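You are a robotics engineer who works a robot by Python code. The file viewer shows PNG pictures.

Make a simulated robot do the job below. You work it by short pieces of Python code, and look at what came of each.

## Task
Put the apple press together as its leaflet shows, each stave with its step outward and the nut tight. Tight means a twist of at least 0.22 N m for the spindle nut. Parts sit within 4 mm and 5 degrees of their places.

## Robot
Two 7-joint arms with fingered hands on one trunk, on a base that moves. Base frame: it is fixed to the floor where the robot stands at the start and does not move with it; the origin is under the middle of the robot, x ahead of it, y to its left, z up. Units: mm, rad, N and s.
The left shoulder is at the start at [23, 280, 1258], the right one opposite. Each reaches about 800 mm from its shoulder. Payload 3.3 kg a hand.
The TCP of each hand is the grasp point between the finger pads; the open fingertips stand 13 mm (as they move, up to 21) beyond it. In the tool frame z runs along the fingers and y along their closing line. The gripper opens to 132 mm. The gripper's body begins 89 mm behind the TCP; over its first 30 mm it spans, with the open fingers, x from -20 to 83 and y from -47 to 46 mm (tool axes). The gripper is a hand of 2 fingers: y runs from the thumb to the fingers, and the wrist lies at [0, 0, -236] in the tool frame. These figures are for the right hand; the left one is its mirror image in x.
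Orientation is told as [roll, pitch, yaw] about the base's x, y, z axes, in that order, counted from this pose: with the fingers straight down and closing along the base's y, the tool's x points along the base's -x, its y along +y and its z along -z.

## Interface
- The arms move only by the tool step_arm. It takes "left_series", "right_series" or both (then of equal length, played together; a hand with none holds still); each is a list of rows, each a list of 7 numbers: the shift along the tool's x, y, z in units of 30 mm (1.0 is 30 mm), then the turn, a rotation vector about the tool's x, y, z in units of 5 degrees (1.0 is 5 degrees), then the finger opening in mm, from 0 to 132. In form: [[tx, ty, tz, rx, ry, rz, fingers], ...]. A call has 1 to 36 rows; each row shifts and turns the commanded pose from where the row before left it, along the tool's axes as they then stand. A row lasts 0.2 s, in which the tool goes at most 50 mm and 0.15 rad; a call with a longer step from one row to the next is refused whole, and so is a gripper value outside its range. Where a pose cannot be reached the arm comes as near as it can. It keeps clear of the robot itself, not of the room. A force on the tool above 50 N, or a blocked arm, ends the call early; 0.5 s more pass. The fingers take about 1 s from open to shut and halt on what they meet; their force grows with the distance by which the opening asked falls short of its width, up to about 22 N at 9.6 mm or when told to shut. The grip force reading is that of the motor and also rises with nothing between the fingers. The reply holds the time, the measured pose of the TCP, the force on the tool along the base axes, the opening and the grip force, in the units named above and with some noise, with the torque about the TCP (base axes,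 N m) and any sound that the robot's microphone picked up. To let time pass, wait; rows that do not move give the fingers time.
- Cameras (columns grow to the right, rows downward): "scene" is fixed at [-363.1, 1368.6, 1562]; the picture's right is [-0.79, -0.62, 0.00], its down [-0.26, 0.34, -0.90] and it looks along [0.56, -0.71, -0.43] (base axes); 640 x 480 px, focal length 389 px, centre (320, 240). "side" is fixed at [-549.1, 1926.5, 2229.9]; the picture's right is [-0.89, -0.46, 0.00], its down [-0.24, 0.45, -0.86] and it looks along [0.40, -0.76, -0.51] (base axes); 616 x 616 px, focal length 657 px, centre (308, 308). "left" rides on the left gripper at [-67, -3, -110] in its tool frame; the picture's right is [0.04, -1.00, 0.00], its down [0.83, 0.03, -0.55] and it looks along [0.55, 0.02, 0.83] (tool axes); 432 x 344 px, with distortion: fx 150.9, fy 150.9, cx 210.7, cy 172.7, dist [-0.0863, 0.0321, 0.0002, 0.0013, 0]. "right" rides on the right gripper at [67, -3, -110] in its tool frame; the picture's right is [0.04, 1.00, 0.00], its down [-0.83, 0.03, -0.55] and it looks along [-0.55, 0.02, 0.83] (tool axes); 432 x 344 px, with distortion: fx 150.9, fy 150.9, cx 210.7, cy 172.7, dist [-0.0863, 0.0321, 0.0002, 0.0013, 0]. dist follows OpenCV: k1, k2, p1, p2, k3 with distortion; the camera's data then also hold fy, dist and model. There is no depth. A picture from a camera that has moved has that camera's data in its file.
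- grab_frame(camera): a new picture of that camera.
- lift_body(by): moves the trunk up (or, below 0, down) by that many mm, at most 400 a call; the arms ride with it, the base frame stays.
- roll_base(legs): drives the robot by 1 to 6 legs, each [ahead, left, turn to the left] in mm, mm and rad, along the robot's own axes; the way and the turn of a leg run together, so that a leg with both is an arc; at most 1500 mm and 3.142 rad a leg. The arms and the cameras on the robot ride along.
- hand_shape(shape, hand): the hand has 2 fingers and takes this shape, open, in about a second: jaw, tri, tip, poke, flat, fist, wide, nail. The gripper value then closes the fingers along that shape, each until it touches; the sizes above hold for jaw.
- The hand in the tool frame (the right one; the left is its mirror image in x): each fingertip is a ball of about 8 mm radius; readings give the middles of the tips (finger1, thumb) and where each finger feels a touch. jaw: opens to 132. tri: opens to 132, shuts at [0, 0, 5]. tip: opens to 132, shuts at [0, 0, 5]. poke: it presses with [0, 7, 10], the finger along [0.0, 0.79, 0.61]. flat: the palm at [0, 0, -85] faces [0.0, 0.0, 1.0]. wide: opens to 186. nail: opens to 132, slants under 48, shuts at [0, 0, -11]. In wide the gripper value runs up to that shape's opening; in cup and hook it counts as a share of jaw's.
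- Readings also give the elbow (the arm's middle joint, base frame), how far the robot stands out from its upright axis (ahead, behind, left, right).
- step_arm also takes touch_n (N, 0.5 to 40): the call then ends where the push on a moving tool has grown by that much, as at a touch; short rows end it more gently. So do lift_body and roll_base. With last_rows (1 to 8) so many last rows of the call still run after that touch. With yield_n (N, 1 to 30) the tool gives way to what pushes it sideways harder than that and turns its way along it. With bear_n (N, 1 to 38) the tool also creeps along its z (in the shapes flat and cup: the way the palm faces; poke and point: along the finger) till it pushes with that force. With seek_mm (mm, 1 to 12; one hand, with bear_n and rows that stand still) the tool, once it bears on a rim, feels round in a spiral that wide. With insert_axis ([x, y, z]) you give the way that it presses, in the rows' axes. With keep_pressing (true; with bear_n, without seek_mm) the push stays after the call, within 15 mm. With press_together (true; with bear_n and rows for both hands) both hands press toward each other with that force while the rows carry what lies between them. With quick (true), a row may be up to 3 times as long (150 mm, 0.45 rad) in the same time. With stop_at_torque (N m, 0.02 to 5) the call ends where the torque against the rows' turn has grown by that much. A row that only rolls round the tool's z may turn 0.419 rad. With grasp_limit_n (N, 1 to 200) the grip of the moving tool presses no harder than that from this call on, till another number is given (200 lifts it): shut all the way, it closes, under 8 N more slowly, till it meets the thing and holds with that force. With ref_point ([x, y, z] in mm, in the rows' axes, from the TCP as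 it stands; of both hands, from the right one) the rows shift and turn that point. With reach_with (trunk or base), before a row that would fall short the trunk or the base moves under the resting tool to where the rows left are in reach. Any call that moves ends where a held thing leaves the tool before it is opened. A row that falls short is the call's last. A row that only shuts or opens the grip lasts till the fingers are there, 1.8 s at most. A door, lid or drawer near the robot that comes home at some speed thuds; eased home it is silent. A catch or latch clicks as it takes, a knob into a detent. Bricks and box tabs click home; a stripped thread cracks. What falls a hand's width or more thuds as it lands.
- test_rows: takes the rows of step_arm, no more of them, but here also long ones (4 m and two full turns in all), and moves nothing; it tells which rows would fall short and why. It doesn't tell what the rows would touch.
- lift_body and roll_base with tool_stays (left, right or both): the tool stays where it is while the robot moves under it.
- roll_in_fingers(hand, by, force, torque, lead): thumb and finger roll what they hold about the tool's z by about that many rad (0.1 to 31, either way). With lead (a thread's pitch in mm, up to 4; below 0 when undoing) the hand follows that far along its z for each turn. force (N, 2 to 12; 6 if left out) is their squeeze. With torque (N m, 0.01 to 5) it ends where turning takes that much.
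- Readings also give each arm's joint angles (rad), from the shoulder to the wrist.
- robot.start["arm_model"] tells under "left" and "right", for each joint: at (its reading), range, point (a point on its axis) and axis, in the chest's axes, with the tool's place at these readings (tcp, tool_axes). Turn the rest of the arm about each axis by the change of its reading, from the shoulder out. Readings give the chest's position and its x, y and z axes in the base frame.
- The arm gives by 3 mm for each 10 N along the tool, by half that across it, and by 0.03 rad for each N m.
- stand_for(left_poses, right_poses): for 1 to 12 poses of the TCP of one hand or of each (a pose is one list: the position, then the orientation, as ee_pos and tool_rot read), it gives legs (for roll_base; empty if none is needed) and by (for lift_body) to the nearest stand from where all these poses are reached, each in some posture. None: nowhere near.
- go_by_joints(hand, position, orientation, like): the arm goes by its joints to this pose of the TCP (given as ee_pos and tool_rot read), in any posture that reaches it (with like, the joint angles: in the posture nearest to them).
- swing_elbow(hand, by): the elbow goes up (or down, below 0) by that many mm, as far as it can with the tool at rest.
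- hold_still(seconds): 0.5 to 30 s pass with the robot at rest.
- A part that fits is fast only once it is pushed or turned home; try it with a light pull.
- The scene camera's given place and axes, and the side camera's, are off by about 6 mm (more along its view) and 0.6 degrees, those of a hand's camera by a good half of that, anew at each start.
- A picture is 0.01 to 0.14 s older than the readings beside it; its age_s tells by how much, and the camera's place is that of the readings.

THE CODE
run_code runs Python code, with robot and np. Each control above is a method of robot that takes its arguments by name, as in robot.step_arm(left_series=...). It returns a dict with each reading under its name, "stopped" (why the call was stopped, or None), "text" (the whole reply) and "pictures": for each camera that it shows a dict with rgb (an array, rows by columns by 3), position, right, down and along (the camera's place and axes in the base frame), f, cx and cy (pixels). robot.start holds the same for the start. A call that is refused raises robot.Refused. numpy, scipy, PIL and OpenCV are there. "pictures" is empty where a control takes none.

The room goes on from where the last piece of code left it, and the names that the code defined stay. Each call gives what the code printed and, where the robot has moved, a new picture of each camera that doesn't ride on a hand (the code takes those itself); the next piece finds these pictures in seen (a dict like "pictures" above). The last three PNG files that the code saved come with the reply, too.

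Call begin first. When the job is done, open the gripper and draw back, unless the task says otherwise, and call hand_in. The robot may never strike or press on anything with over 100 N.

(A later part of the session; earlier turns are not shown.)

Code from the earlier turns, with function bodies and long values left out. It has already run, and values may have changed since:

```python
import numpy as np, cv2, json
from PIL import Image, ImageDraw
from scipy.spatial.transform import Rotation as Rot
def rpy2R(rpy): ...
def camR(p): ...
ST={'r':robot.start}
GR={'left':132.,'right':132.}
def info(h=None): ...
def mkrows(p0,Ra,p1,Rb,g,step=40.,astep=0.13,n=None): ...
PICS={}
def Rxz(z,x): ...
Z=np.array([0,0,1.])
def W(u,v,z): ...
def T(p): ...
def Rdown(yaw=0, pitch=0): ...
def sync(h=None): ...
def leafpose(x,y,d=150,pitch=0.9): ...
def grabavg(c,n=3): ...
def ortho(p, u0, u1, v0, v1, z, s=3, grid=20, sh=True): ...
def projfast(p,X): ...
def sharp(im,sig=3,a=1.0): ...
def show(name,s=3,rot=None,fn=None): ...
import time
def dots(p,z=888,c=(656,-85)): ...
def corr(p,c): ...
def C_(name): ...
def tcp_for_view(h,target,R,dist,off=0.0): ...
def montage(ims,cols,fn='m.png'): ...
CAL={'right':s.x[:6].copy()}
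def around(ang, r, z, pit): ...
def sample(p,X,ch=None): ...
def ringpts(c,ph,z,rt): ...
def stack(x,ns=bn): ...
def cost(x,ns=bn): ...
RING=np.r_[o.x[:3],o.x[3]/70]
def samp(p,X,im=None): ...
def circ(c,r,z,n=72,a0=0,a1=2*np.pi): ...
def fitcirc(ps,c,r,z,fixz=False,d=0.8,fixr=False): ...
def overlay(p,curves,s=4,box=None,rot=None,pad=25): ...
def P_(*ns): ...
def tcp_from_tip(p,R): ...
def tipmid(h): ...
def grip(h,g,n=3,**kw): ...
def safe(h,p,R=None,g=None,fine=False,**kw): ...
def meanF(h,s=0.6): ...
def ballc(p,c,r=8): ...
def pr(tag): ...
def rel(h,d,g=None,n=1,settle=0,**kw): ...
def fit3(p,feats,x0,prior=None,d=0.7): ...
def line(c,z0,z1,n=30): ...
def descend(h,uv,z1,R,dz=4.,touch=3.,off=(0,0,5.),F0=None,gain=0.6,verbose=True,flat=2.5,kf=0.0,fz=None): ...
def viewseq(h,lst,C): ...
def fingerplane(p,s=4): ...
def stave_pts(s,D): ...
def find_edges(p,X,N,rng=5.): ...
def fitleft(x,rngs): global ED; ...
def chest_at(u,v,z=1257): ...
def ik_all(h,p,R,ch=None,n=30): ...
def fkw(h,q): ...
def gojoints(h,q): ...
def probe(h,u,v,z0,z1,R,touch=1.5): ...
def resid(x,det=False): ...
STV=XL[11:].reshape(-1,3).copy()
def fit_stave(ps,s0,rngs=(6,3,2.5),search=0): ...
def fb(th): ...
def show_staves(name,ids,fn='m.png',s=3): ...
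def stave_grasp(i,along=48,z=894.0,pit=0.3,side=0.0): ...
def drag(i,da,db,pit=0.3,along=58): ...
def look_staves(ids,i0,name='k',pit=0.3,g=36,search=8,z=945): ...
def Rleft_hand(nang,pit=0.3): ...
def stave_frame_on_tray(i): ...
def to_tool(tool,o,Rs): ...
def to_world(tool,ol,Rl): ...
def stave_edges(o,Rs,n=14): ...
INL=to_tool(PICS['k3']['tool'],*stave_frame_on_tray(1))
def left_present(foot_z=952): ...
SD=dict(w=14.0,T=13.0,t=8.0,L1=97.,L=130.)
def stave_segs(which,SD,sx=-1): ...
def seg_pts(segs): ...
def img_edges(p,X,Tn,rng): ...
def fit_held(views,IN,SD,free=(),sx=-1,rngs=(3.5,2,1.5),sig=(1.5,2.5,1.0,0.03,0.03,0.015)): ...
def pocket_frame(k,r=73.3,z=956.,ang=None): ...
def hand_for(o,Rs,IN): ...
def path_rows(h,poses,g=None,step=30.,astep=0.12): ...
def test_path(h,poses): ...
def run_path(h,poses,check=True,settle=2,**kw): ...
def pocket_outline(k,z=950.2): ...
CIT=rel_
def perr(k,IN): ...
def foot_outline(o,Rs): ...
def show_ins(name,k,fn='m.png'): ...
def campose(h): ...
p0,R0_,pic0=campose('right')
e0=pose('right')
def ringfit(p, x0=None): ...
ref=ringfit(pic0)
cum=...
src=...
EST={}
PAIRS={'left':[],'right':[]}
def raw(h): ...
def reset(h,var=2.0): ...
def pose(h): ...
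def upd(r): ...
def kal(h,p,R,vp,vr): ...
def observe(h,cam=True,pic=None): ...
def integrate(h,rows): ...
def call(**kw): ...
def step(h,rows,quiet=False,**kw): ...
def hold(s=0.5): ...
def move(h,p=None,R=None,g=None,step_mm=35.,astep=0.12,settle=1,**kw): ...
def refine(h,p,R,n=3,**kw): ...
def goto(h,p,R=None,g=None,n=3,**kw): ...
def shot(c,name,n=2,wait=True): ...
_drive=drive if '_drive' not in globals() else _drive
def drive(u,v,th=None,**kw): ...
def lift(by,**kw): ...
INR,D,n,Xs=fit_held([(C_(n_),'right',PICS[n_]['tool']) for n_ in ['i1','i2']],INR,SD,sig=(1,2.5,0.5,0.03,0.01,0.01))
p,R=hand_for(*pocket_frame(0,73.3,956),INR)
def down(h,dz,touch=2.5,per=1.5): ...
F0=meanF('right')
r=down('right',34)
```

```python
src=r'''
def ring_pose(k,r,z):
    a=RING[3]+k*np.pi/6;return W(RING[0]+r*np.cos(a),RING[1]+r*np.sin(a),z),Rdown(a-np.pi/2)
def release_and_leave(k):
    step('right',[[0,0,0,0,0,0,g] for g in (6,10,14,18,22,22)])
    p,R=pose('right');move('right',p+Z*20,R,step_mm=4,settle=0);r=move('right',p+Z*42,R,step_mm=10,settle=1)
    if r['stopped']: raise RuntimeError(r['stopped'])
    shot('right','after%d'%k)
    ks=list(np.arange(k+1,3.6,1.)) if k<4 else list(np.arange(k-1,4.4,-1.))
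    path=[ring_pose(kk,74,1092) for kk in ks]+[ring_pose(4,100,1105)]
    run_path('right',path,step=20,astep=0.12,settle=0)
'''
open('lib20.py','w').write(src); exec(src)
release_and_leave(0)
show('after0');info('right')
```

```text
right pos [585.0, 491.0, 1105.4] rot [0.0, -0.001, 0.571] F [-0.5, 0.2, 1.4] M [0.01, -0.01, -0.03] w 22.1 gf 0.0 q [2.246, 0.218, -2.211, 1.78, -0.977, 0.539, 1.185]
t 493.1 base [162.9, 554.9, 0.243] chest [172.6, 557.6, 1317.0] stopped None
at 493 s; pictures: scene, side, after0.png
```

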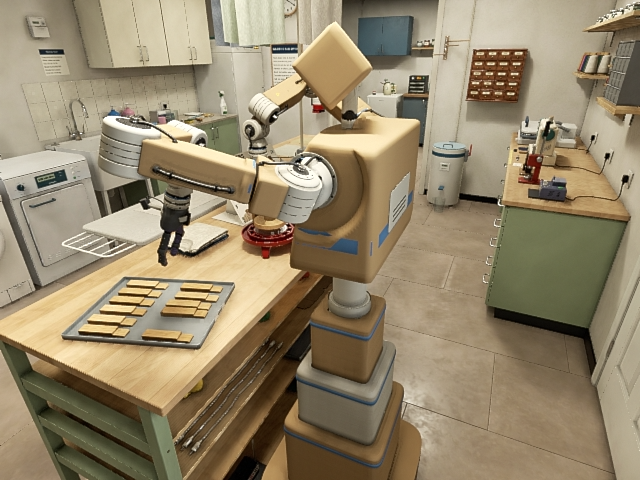

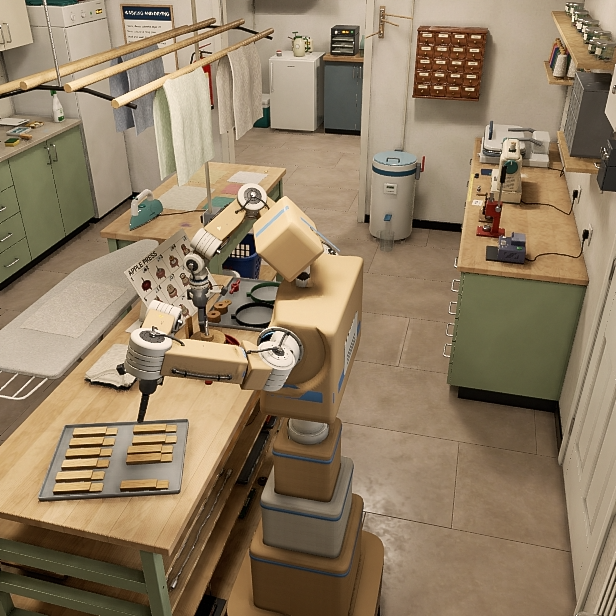

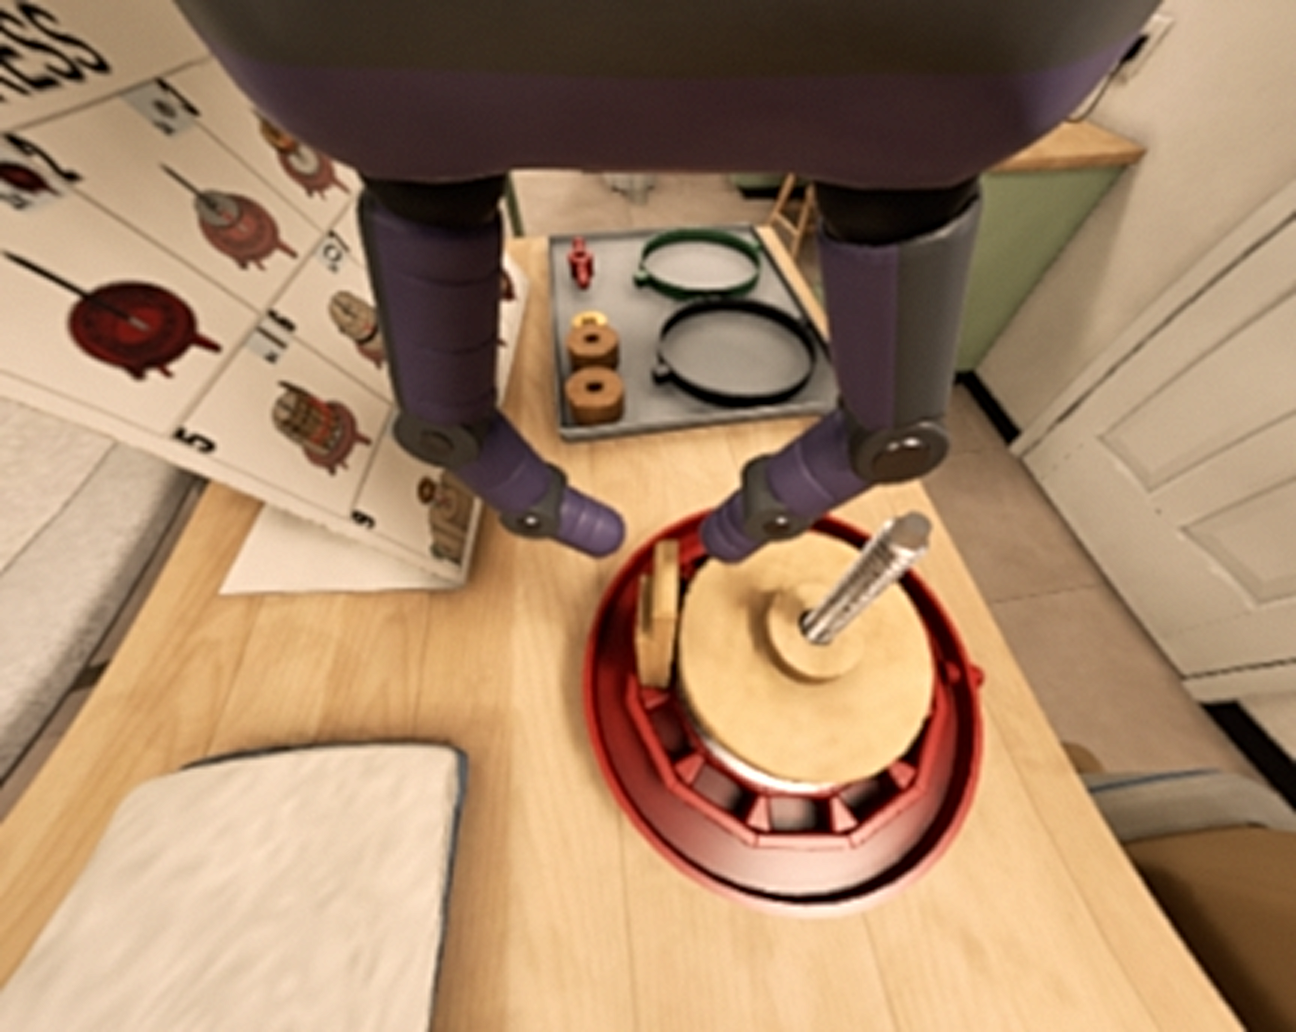

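```python
src=r'''
HP=np.array([630.,480.]);NA=1.7
def drag(i,da,db,pit=0.3,along=58):
    h='left';p,R=stave_grasp(i,along,940,pit)
    if T(tipmid(h))[2]<930: rel(h,(0,0,936-T(tipmid(h))[2]),n=2,settle=1)
    safe(h,p,R,g=4,settle=3);safe(h,p-Z*24,R,step_mm=8,settle=3)
    r=down(h,16,touch=1.5,per=2);z=T(tipmid(h))[2]
    if not r['stopped'] or z<904: raise RuntimeError('no touch %.1f'%z)
    f,b=fb(STV[i,2]);d=f*da+b*db;d2=d*(1+2.5/np.linalg.norm(d));p0,Ra=pose(h)
    n=max(3,int(np.linalg.norm(d)/3))
    r=call(left_series=[[0,0,0,0,0,0,4]]*4+mkrows(p0,Ra,p0+W(d2[0],d2[1],0),Ra,4,n=n)+[[0,0,0,0,0,0,4]],bear_n=2.5)
    print('drag',i,'touch z %.1f'%z,'moved',T(pose(h)[0]-p0),'F',T(r['left_contact_force']),r['stopped'])
    rel(h,(0,0,8),n=3);rel(h,(0,0,24),n=2,settle=1)
    STV[i,:2]+=d
def look_staves(ids,i0,name='k',pit=0.3,g=34,search=8,z=940):
    p,R=stave_grasp(i0,48,z,pit);safe('left',p,R,g=g,settle=3);refine('left',p,R,n=2);shot('left',name,wait=False)
    for i in ids:
        s_,n=fit_stave(C_(name),STV[i],search=search);d=s_-STV[i]
        print('stave',i,s_,'n',n,'d',d,'lat %.1f'%(s_[:2]@fb(0.335)[1]))
        if n>=9: STV[i]=s_
        elif i==i0: raise RuntimeError('stave not found')
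def pick(i,pit=0.3,g=35,side=0.0,along=48):
    global INL
    h='left';p,R=stave_grasp(i,along,913,pit,side=side)
    if GR[h]!=g: step(h,[[0,0,0,0,0,0,g]]*2)
    safe(h,p,R,step_mm=10,settle=3);refine(h,p,R,n=2)
    r=down(h,23,touch=2,per=1.8);z=T(tipmid(h))[2];print('down to %.1f'%z,r.get('left_touch'))
    if z>894.5+max(0,pit-0.3)*4+2.6: raise RuntimeError('touched too high')
    r=step(h,[[0,0,0,0,0,0,x] for x in list(range(g-4,12,-4))+[13,13]],grasp_limit_n=12)
    print('left grip',r['left_width'],r['left_gripper_force'],r.get('left_touch'))
    shot(h,'pk')
    if not(r['left_gripper_force']>6 and 23<r['left_width']<30): raise RuntimeError('bad grip')
    s_,n=fit_stave(C_('pk'),STV[i],rngs=(4,2.5))
    if n>=9: STV[i]=s_
    INL=to_tool(PICS['pk']['tool'],*stave_frame_on_tray(i))
    rel(h,(0,0,12),n=4);rel(h,(0,0,36),n=3,settle=1);r=ST['r']
    if not(r['left_gripper_force']>6 and 23<r['left_width']<30): raise RuntimeError('lost it')
    print('INL',INL[0],n)
def stave_frame_on_tray(i):
    u,v,th=STV[i];a=-W(np.cos(th),np.sin(th),0);n=Z
    return W(u,v,890.8),np.array([np.cross(n,a),n,a]).T
def present():
    n=W(np.cos(NA),np.sin(NA),0);Rs=np.array([np.cross(n,Z),n,Z]).T;o=W(HP[0],HP[1],955)
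    R=Rs@INL[1].T;p=o-R@INL[0];p0,Ra=pose('left');c=T(p0)
    run_path('left',[(W(min(c[0],720),min(c[1],760),1015),Ra),(p,R)],astep=0.1,settle=3)
    refine('left',p,R,n=3)
def take():
    global INR
    o,Rs=to_world(pose('left'),*INL);RR=Rdown(NA-np.pi/2);gp=o+Rs@np.array([0,-3.5,115.])
    safe('right',tcp_from_tip(gp+Z*38,RR),RR,g=30,settle=3);refine('right',tcp_from_tip(gp+Z*38,RR),RR,n=2)
    shot('right','h1',wait=False)
    IN0=to_tool(PICS['h1']['tool'],o,Rs)
    I,D,n,Xs=fit_held([(C_('h1'),'right',PICS['h1']['tool'])],IN0,SD,sig=(1.5,2,0.7,0.01,0.01,0.01),rngs=(3,2))
    o2,Rs2=to_world(PICS['h1']['tool'],*I);gp2=o2+Rs2@np.array([0,-3.0,115.]);dd=gp2-gp;print('seen-model',Rs.T@dd,n)
    if np.linalg.norm(dd)>6: raise RuntimeError('stave not where expected')
    gp=gp+Rs[:,1]*(dd@Rs[:,1])*0.8
    safe('right',tcp_from_tip(gp,RR),RR,step_mm=10,settle=3)
    r=step('right',[[0,0,0,0,0,0,g] for g in (24,18,13,9,5,0,0,0)],grasp_limit_n=16)
    print('right grip',r['right_width'],r['right_gripper_force'],r.get('right_touch'))
    if not(r['right_gripper_force']>8 and 4<r['right_width']<13): raise RuntimeError('bad right grip')
    INR=to_tool(pose('right'),*to_world(pose('left'),*INL))
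    step('left',[[0,0,0,0,0,0,g] for g in (24,28,33,40,50,50)])
    p,R=pose('left');n=W(np.cos(NA),np.sin(NA),0)
    move('left',p+n*45,R,step_mm=15,settle=3);refine('left',p+n*45,R,n=1)
    shot('right','h4');shot('left','h4l',wait=False)
    vs=[(C_('h4'),'right',PICS['h4']['tool']),(C_('h4l'),'left',PICS['h4']['tool'])]
    I1,_,n1,Xs=fit_held(vs,INR,SD,rngs=(4,2.5,1.5))
    I2,_,n2,_=fit_held(vs[:1],I1,SD,sig=(0.7,2.5,0.5,0.03,0.008,0.01),rngs=(2,1.5))
    print('INR',I1[0],n1,I2[0],np.round(I2[1][:,2]*1000),n2);INR=I2
    if n2[0]<22: raise RuntimeError('poor in-hand fit')
    safe('left',W(690,740,1020),Rdown(0.335,0.3),g=34,settle=0)
def approach(k):
    if k<=5: ks=[(4.2,130,985)]+[(kk,r,972) for kk,r in [(3,92),(2,84),(1,81)] if kk>=k+0.9]+([(k,100,972)] if k>=4 else [])+[(k,80,970)]
    else: ks=[(4.2,150,985)]+[(kk,125,980) for kk in np.arange(5,k-0.9,1.)]+[(k,112,975),(k,80,970)]
    path=[hand_for(*pocket_frame(*a),INR) for a in ks]
    t=test_path('right',path)
    if not t.startswith('every'): raise RuntimeError(t[:400])
    run_path('right',path[:1],check=False,settle=0);run_path('right',path[1:],check=False,step=12,astep=0.09)
    p,R=hand_for(*pocket_frame(k,73.3,956),INR)
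    goto('right',p,R,n=5,step_mm=5);shot('right','i3',wait=False)
def insert(k):
    F0=meanF('right');r=down('right',34);hold();observe('right');e=perr(k,INR)
    print('pocket',k,'foot',e[0],'F',meanF('right')-F0,bool(r['stopped']))
    if not -25.5<e[0][2]<-20: raise RuntimeError('not seated')
'''
open('lib21.py','w').write(src); exec(src)
drag(0,0,-30)
look_staves([0,2],0);show_staves('k',[0,2],s=2)
pick(0)
present()
take()
```

```text
drag 0 touch z 908.3 moved [ 10.01 -30.96   0.3 ] F [0.46 0.72 2.1 ] None
stave 0 [730.81 842.58   0.32] n 20 d [ 0.08 -2.47 -0.  ] lat 555.5
stave 2 [755.24 776.77   0.37] n 15 d [0.68 0.82 0.03] lat 485.3
down to 894.2 None
left grip 26.3 12.0 [[0.3, 14.2, 3.9], [0.5, -14.2, 2.7]]
INL [-45.12  -0.02  22.24] 17
seen-model [-1.59 -1.15 -0.14] (18, 26)
right grip 10.0 15.8 [[0.0, 3.4, 2.6], [-0.4, -5.5, 2.7]]
INR [  0.05   5.83 119.22] (48, 58) [ -0.94   5.88 119.23] [  14.  -39. -999.] (30, 30)
at 541 s; pictures: scene, side, m.png
```

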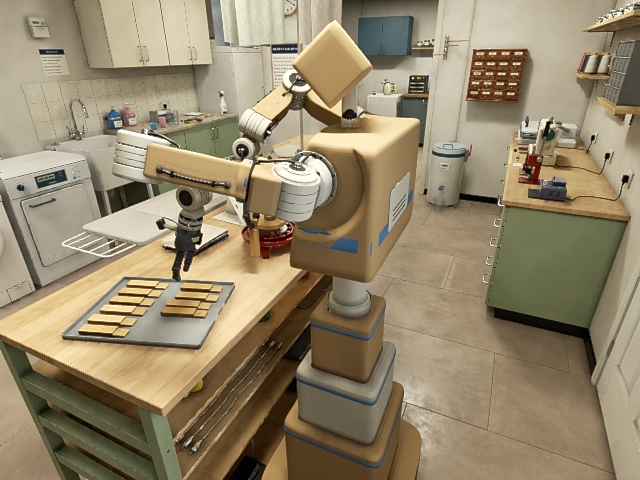

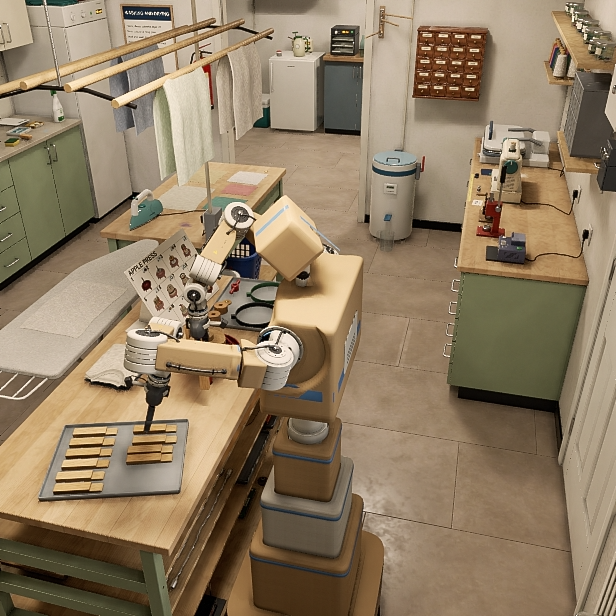

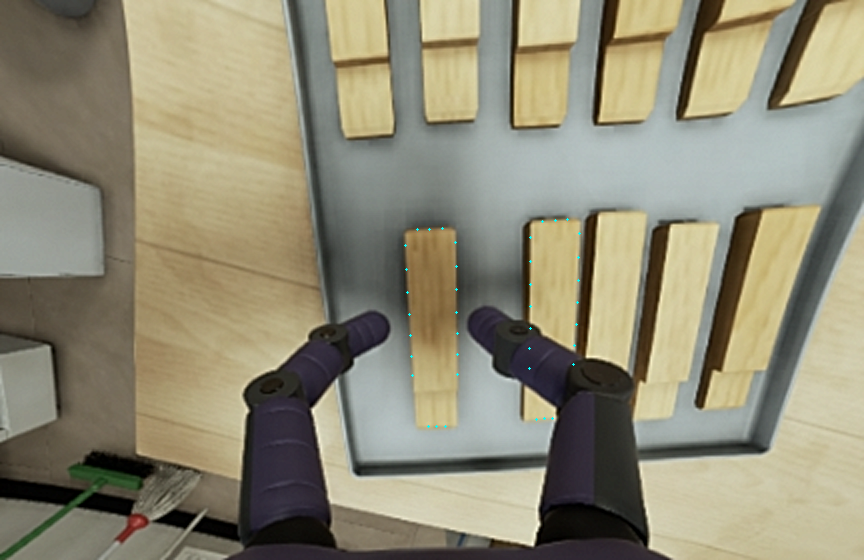

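```python
src=r'''
def recheck(k):
    global INR
    I,_,n,_=fit_held([(C_('i3'),'right',PICS['i3']['tool'])],INR,SD,sig=(0.7,1.5,0.3,0.015,0.008,0.005),rngs=(2,1.5))
    d=I[0]-INR[0];print('refit',d,n)
    if n[0]>=22 and np.linalg.norm(d)<3:
        INR=I;p,R=hand_for(*pocket_frame(k,73.3,956),INR);refine('right',p,R,n=2);shot('right','i3',wait=False)
    print('err',perr(k,INR)[0])
'''
open('lib22.py','w').write(src); exec(src)
approach(1);recheck(1);show_ins('i3',1)
```

```text
refit [-0.75 -0.81  0.03] (25, 28)
err [-0.19 -0.17  5.82]
at 554 s; pictures: scene, side, m.png
```

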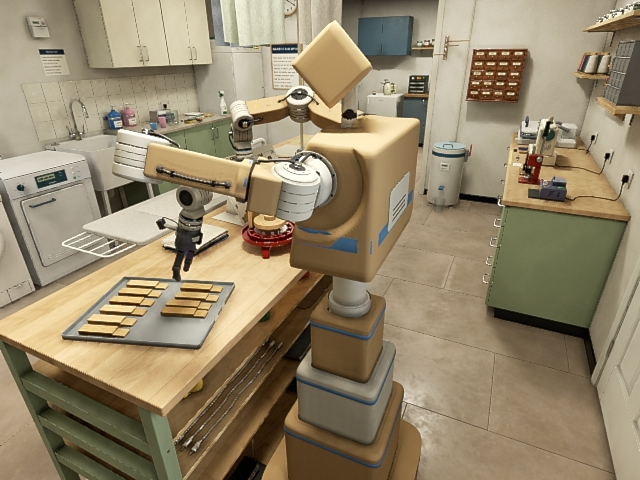

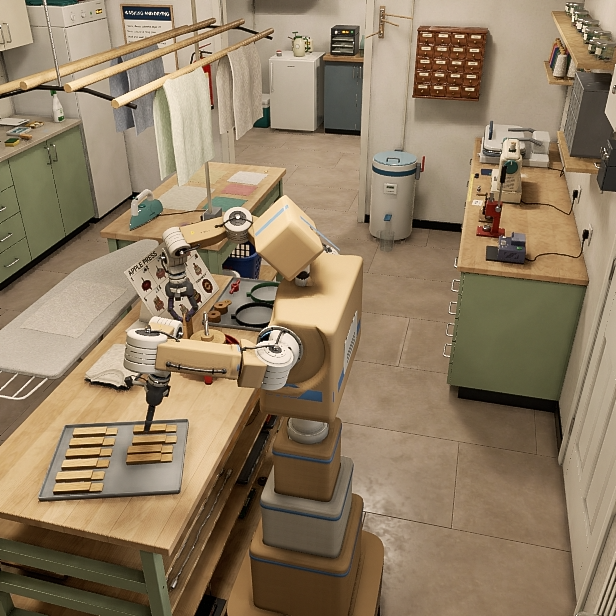

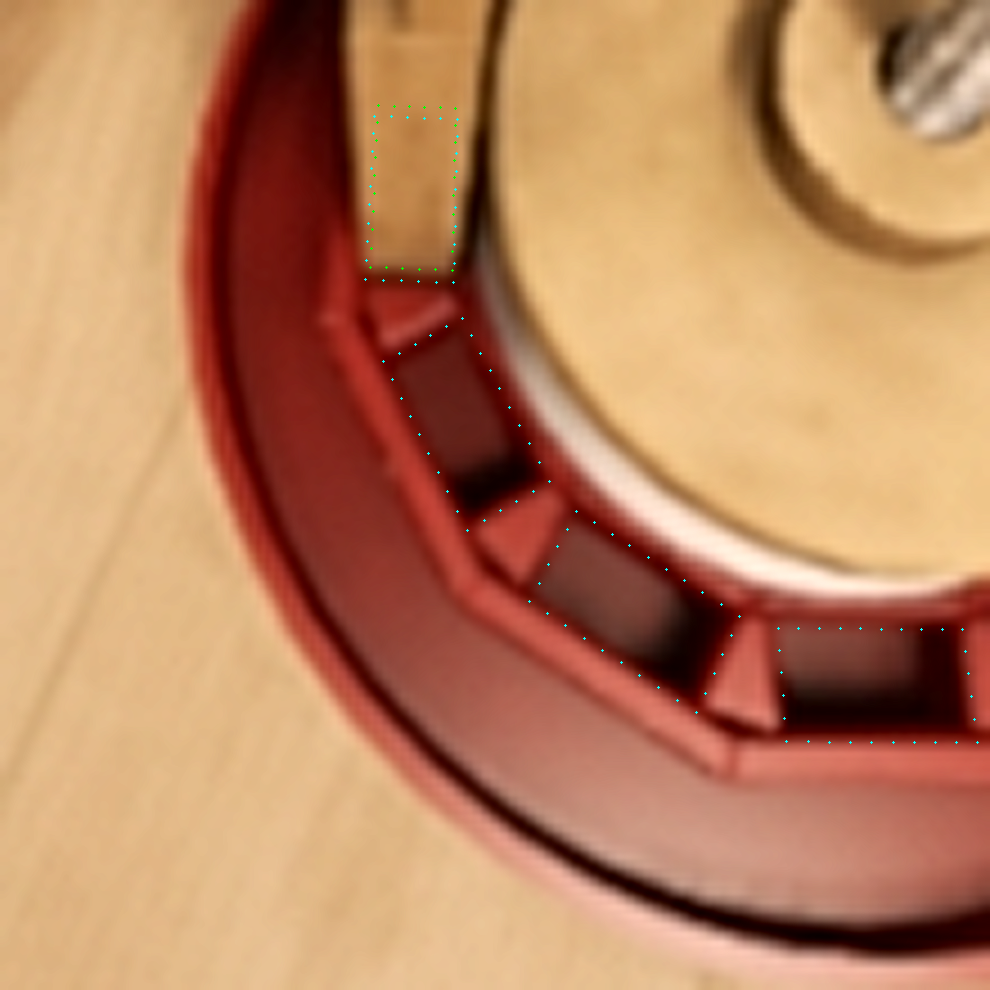

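```python
insert(1);release_and_leave(1)
drag(2,0,30);look_staves([2,3],2);pick(2);present();take();approach(2);recheck(2)
montage([cv2.resize(PICS['after1']['rgb'][::-1,::-1][100:320,140:360],None,fx=3,fy=3,interpolation=cv2.INTER_CUBIC),cv2.resize(show_ins('i3',2,None),None,fx=2/3,fy=2/3)],2)
```

```text
pocket 1 foot [ -1.75  -0.99 -22.17] F [-0.69  0.2   0.  ] True
drag 2 touch z 909.2 moved [-11.17  29.88  -2.9 ] F [ 1.02 -0.94  2.2 ] None
stave 2 [742.9  807.28   0.36] n 20 d [-1.53  2.52 -0.01] lat 518.2
stave 3 [770.07 742.23   0.34] n 13 d [-0.23 -0.99  0.  ] lat 447.8
down to 894.6 None
left grip 25.8 12.2 [[-0.4, 13.7, 4.0], [0.3, -15.7, 4.4]]
INL [-45.23  -0.17  22.77] 15
seen-model [ 0.97 -0.02 -0.09] (18, 25)
right grip 10.5 16.1 [[-0.7, 1.7, 2.4], [0.1, -6.2, 2.6]]
INR [ -0.91   3.03 118.52] (47, 52) [ -3.36   3.18 118.54] [   16.   -23. -1000.] (24, 25)
refit [-2.13  2.98 -0.18] (30, 30)
err [-0.14 -0.04  5.94]
at 630 s; pictures: scene, side, m.png
```

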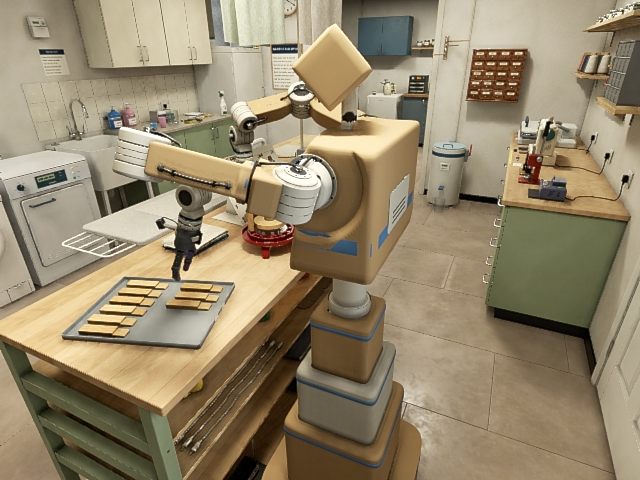

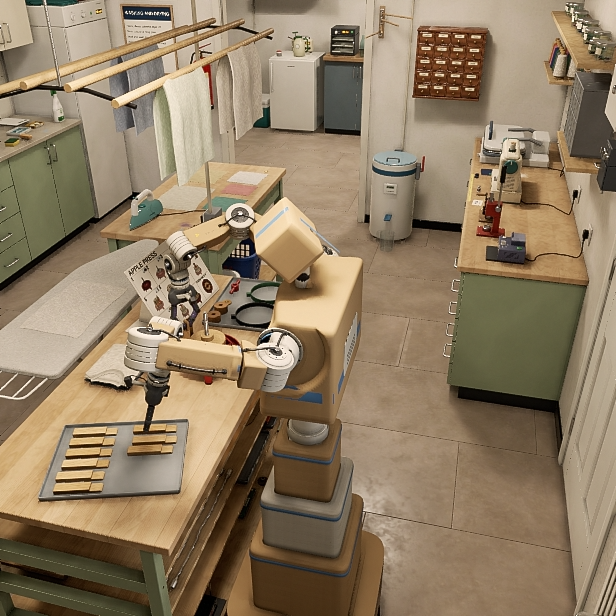

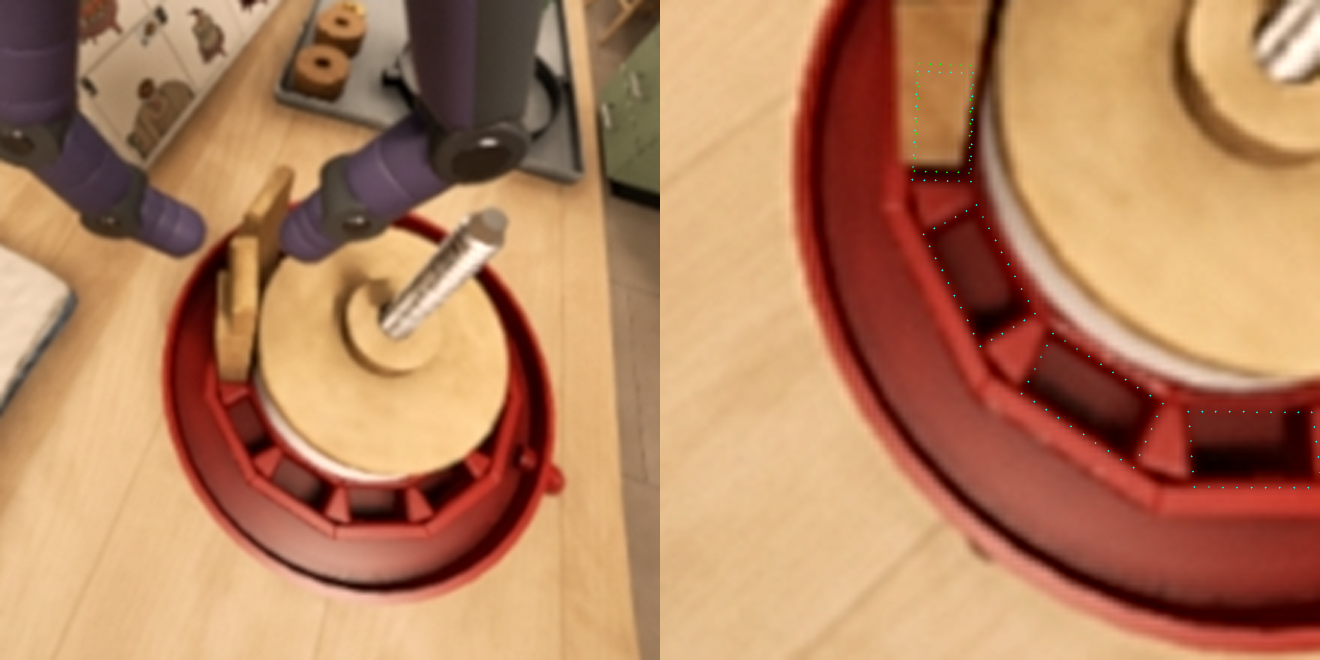

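```python
src=r'''
def recheck(k):
    global INR
    for it in range(4):
        I,_,n,_=fit_held([(C_('i3'),'right',PICS['i3']['tool'])],INR,SD,sig=(0.7,1.5,0.3,0.02,0.02,0.005),rngs=(3,2,1.5))
        d=I[0]-INR[0];print('refit',I[0],d,np.round(I[1][:,2]*1000),n)
        if n[0]<22 or np.linalg.norm(d)>7: raise RuntimeError('poor refit')
        if np.linalg.norm(d)<0.5: break
        INR=I;p,R=hand_for(*pocket_frame(k,73.3,956),INR);refine('right',p,R,n=2);shot('right','i3',wait=False)
    print('err',perr(k,INR)[0])
'''
open('lib22.py','w').write(src); exec(src)
old=PICS['i3'];recheck(2)
montage([overlay(C_(n_),[foot_outline(*to_world(PICS[n_]['tool'],*INR))],6,box=[170,80,260,200]) for n_ in ['h4','i3']]+[cv2.resize(show_ins('i3',2,None),None,fx=.72,fy=.72)],3)
```

```text
refit [ -5.56   6.17 118.35] [-2.21  2.99 -0.19] [  32.  -47. -998.] (30, 30)
refit [ -5.68   6.16 118.36] [-0.12 -0.01  0.01] [  30.  -47. -998.] (30, 30)
err [-0.05  0.09  6.04]
at 631 s; pictures: scene, side
```

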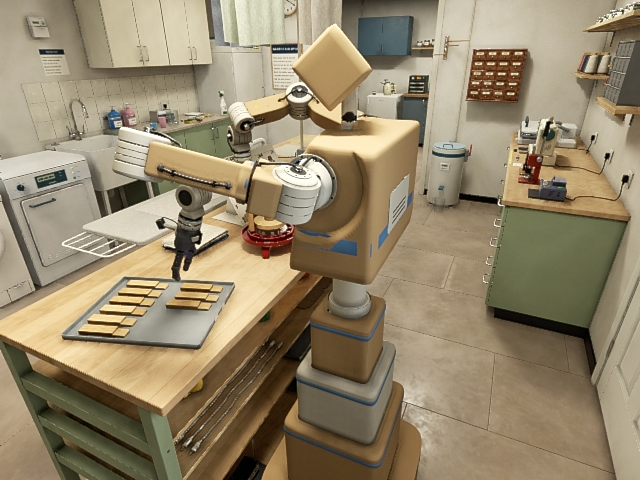

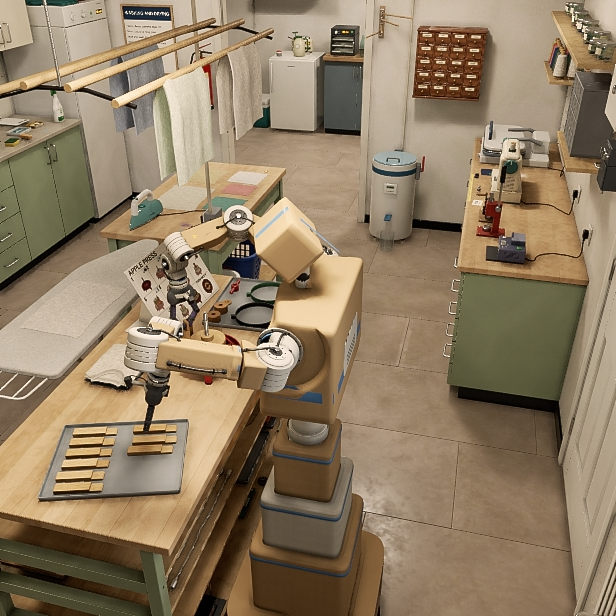

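```python
montage([overlay(C_(n_),[foot_outline(*to_world(PICS[n_]['tool'],*INR))],6,box=[170,80,260,200]) for n_ in ['h4','i3']]+[cv2.resize(show_ins('i3',2,None),None,fx=.72,fy=.72)],3,'m3.png')
print(ST['r']['right_touch'],ST['r']['right_fingertips'])
```

```text
[[0.1, 2.0, 3.3], [0.0, -6.8, 2.9]] [[0.5, 6.8, 3.1], [-0.6, -12.9, 4.1]]
at 631 s; pictures: none, as the robot has not moved
```

```python
import os,glob
print(os.getcwd(),[(f,os.path.getsize(f),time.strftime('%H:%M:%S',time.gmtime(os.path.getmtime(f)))) for f in sorted(glob.glob('*.png'),key=os.path.getmtime)[-4:]],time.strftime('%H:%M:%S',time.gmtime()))
print(Image.open('m3.png').size)
```

```text
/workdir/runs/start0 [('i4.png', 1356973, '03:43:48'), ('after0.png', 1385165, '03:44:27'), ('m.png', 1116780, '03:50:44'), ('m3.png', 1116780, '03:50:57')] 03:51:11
(2139, 720)
at 631 s; pictures: none, as the robot has not moved
```

View /workdir/runs/start0/m3.png

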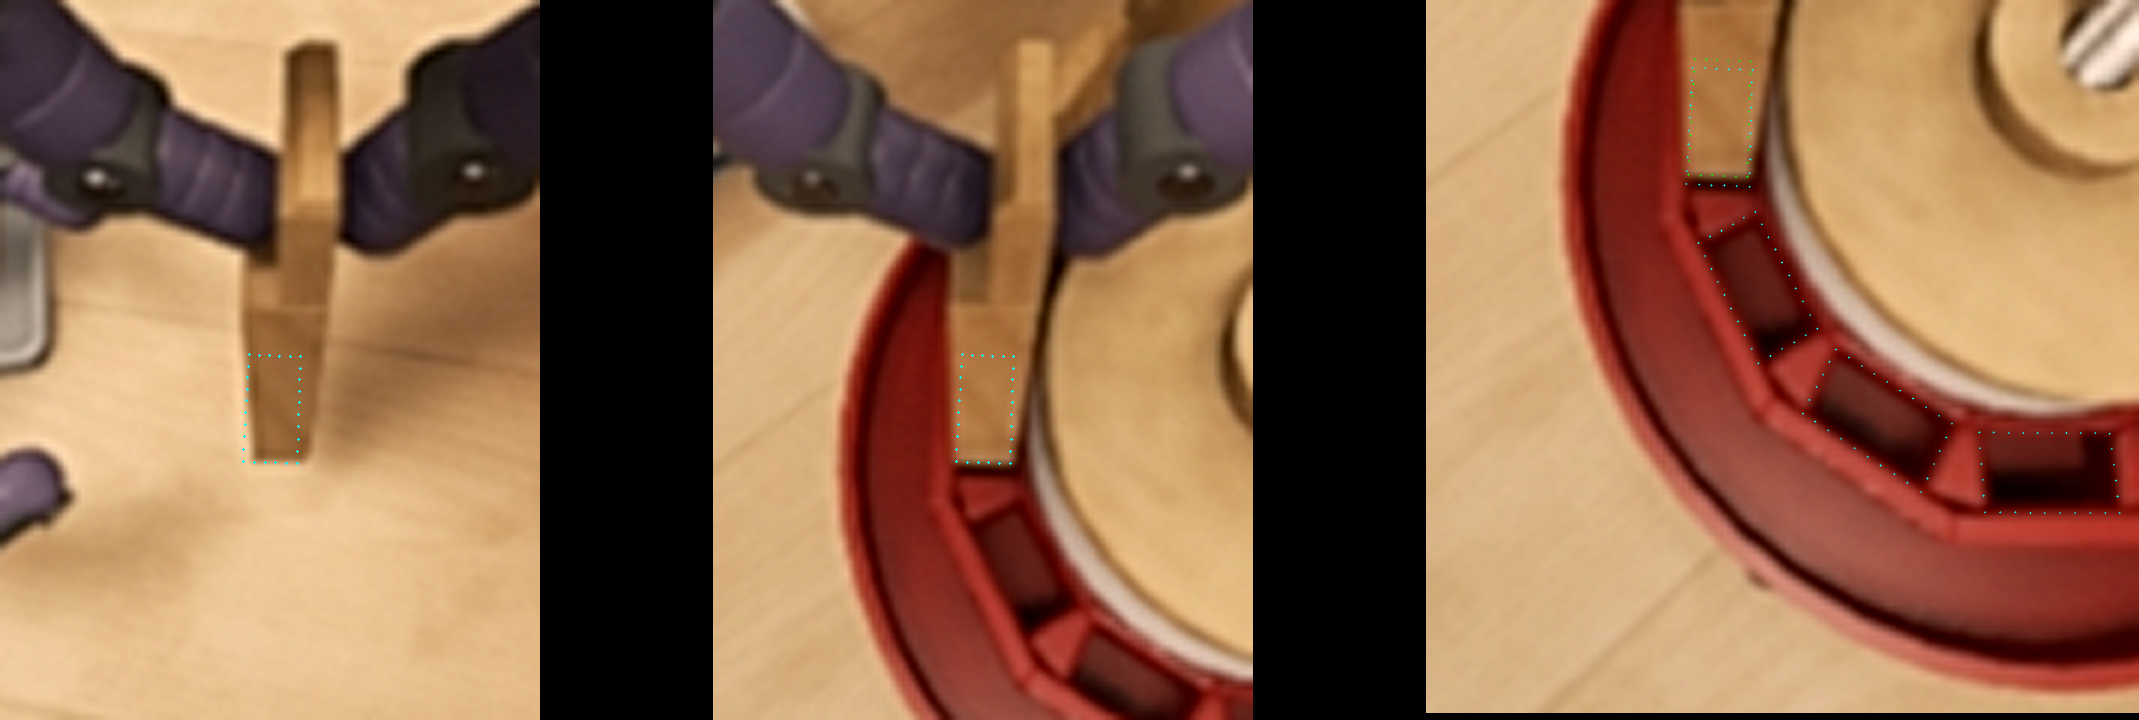

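```python
def peek(k,prev):
    montage([cv2.resize(PICS['after%d'%prev]['rgb'][::-1,::-1][100:320,130:350],None,fx=2.5,fy=2.5,interpolation=cv2.INTER_CUBIC),cv2.resize(show_ins('i3',k,None),None,fx=5/9,fy=5/9,interpolation=cv2.INTER_LINEAR)],2)
insert(2);release_and_leave(2)
drag(3,0,30);look_staves([3,4],3);pick(3);present();take();approach(3);recheck(3);peek(3,2)
```

```text
pocket 2 foot [ -1.72   1.19 -20.47] F [-0.18  0.06  1.4 ] True
drag 3 touch z 908.3 moved [-10.99  30.66   0.1 ] F [ 0.86 -0.29  4.  ] None
stave 3 [759.66 773.31   0.32] n 19 d [-0.45  2.78 -0.01] lat 480.6
stave 4 [777.15 699.52   0.33] n 12 d [ 0.12 -0.79 -0.01] lat 405.1
down to 893.7 None
left grip 27.2 12.0 [[0.1, 13.5, 4.1], [-0.1, -14.2, 4.4]]
INL [-43.77   0.27  21.41] 15
seen-model [-1.67 -0.31 -0.05] (19, 26)
right grip 8.7 16.3 [[-0.2, 3.7, 3.3], [0.6, -5.3, 3.1]]
INR [  0.68   6.95 119.61] (52, 58) [  0.63   7.1  119.6 ] [  15.  -48. -999.] (29, 30)
refit [ -0.02   5.71 119.72] [-0.65 -1.39  0.12] [  21.  -30. -999.] (28, 28)
refit [ -0.07   5.62 119.73] [-0.05 -0.09  0.01] [  23.  -29. -999.] (28, 28)
err [ 0.03 -0.37  5.72]
at 702 s; pictures: scene, side, m.png
```

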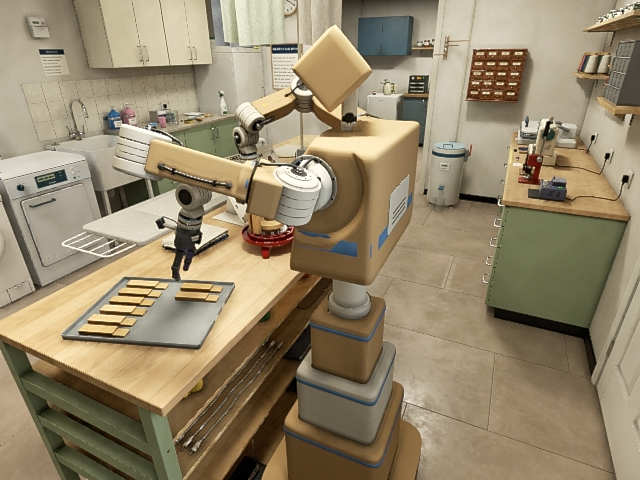

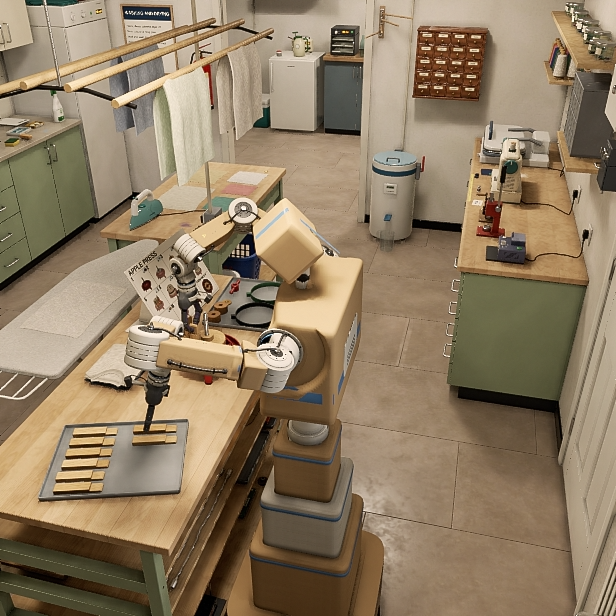

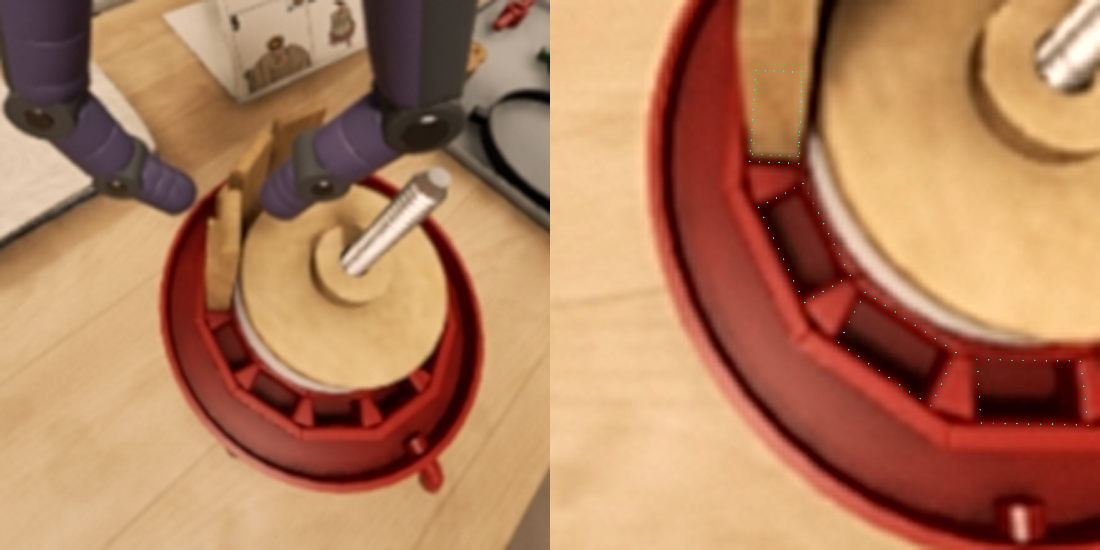

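```python
insert(3);release_and_leave(3)
drag(4,0,30);look_staves([4,5],4);pick(4);present();take();approach(4);recheck(4)
insert(4);release_and_leave(4)
drag(5,0,40);look_staves([5],5);pick(5);present();take();approach(5);recheck(5);peek(5,4)
```

```text
pocket 3 foot [ -0.64  -0.21 -21.16] F [-0.12 -0.12  0.3 ] True
drag 4 touch z 909.2 moved [-10.18  31.1   -0.5 ] F [-0.45 -0.21  1.4 ] None
stave 4 [766.18 730.88   0.35] n 18 d [-1.25  2.98  0.02] lat 438.4
stave 5 [799.09 653.21   0.34] n 16 d [ 1.14 -0.63 -0.  ] lat 354.2
down to 894.0 None
left grip 28.3 11.5 [[-0.7, 13.4, 4.7], [0.3, -15.9, 4.1]]
INL [-43.15  -0.53  21.81] 15
seen-model [-1.14 -0.46 -0.15] (18, 22)
right grip 12.1 16.0 [[-0.4, 3.0, 2.6], [-1.0, -5.1, 3.3]]
INR [  0.08   5.46 119.85] (56, 58) [ -0.21   5.57 119.88] [   8.  -36. -999.] (30, 30)
refit [  3.6    5.41 119.87] [ 3.81 -0.16 -0.  ] [ -25.  -32. -999.] (24, 24)
refit [  7.5    6.08 119.67] [ 3.9   0.67 -0.2 ] [ -60.  -39. -997.] (20, 27)
Traceback (most recent call last):
  File "code71", line 3, in <module>
    drag(4,0,30);look_staves([4,5],4);pick(4);present();take();approach(4);recheck(4)
                                                                           ~~~~~~~^^^
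RuntimeError: poor refit
at 774 s; pictures: scene, side
```

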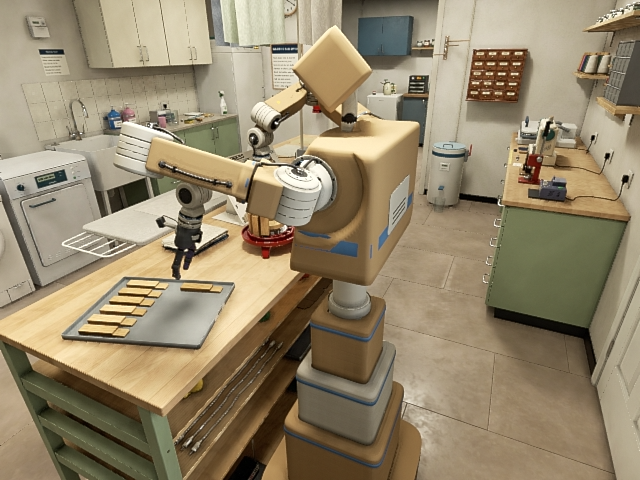

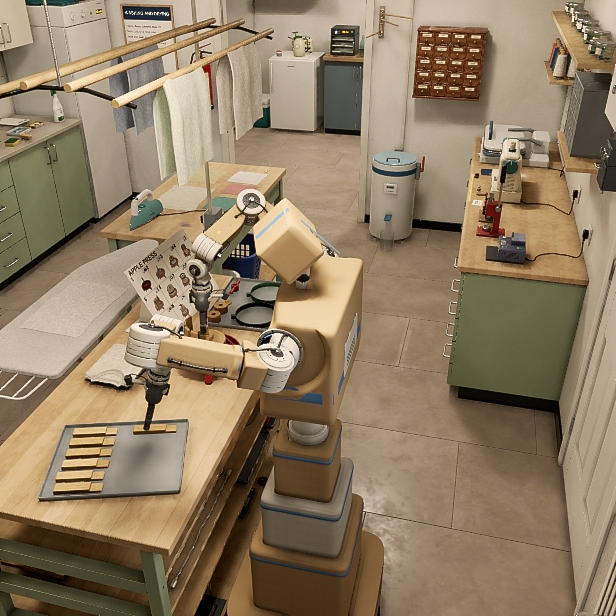

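```python
montage([overlay(C_('h4'),[foot_outline(*to_world(PICS['h4']['tool'],*INR))],6,box=[170,70,260,190]),overlay(C_('i3'),[foot_outline(*to_world(PICS['i3']['tool'],*INR)),pocket_outline(4)],6,box=[170,70,260,190])],2)
print(INR)
```

```text
(array([  3.6 ,   5.41, 119.87]), array([[-1.  ,  0.01, -0.03],
       [ 0.01,  1.  , -0.03],
       [ 0.03, -0.03, -1.  ]]))
at 774 s; pictures: m.png
```

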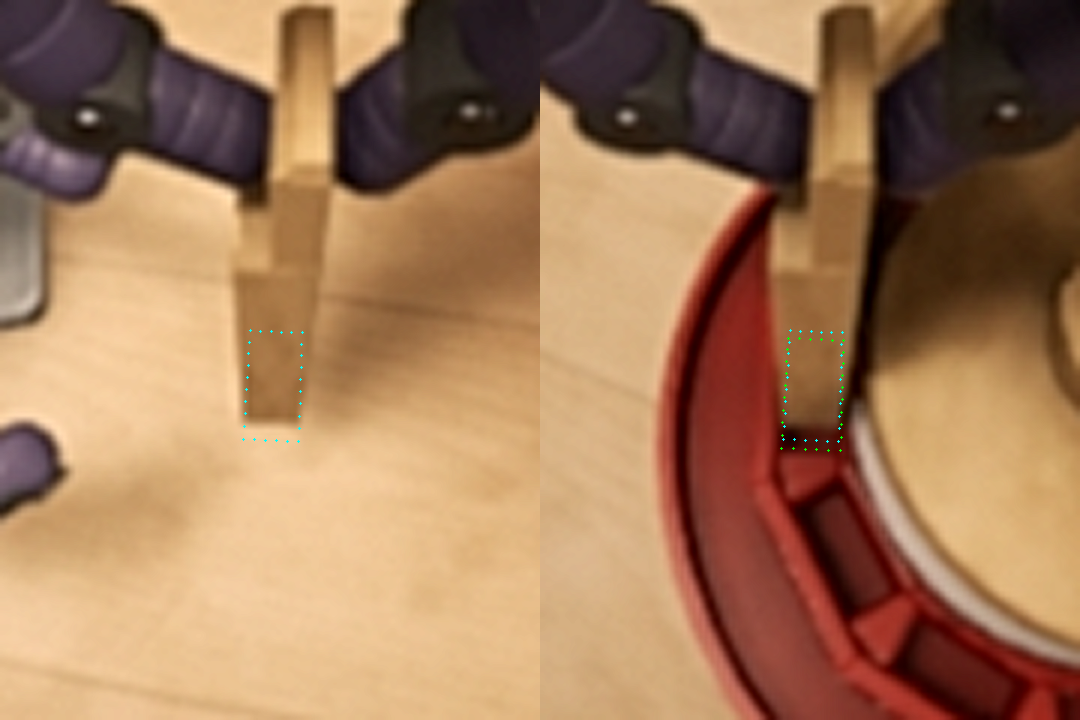

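```python
src=open('lib22.py').read().replace("I,_,n,_=fit_held([(C_('i3'),'right'","q=C_('i3');q['rgb']=q['rgb'][...,[1,1,1]];I,_,n,_=fit_held([(q,'right'")
open('lib22.py','w').write(src);exec(src)
INR=(np.array([-0.2,5.5,119.88]),Rot.from_rotvec([0,0,0]).as_matrix()@Rxz([0.008,-0.035,-1],[-1,0,0]))
print(INR)
p,R=hand_for(*pocket_frame(4,73.3,956),INR);refine('right',p,R,n=3);shot('right','i3',wait=False)
recheck(4);peek(4,3)
```

```text
(array([ -0.2 ,   5.5 , 119.88]), array([[-1.  , -0.  ,  0.01],
       [-0.  ,  1.  , -0.03],
       [-0.01, -0.03, -1.  ]]))
refit [ -0.92   5.33 119.9 ] [-0.72 -0.17  0.02] [  14.  -33. -999.] (30, 30)
refit [ -0.98   5.34 119.91] [-0.05  0.02  0.01] [  14.  -33. -999.] (30, 30)
err [0.07 0.01 5.87]
at 778 s; pictures: scene, side, m.png
```

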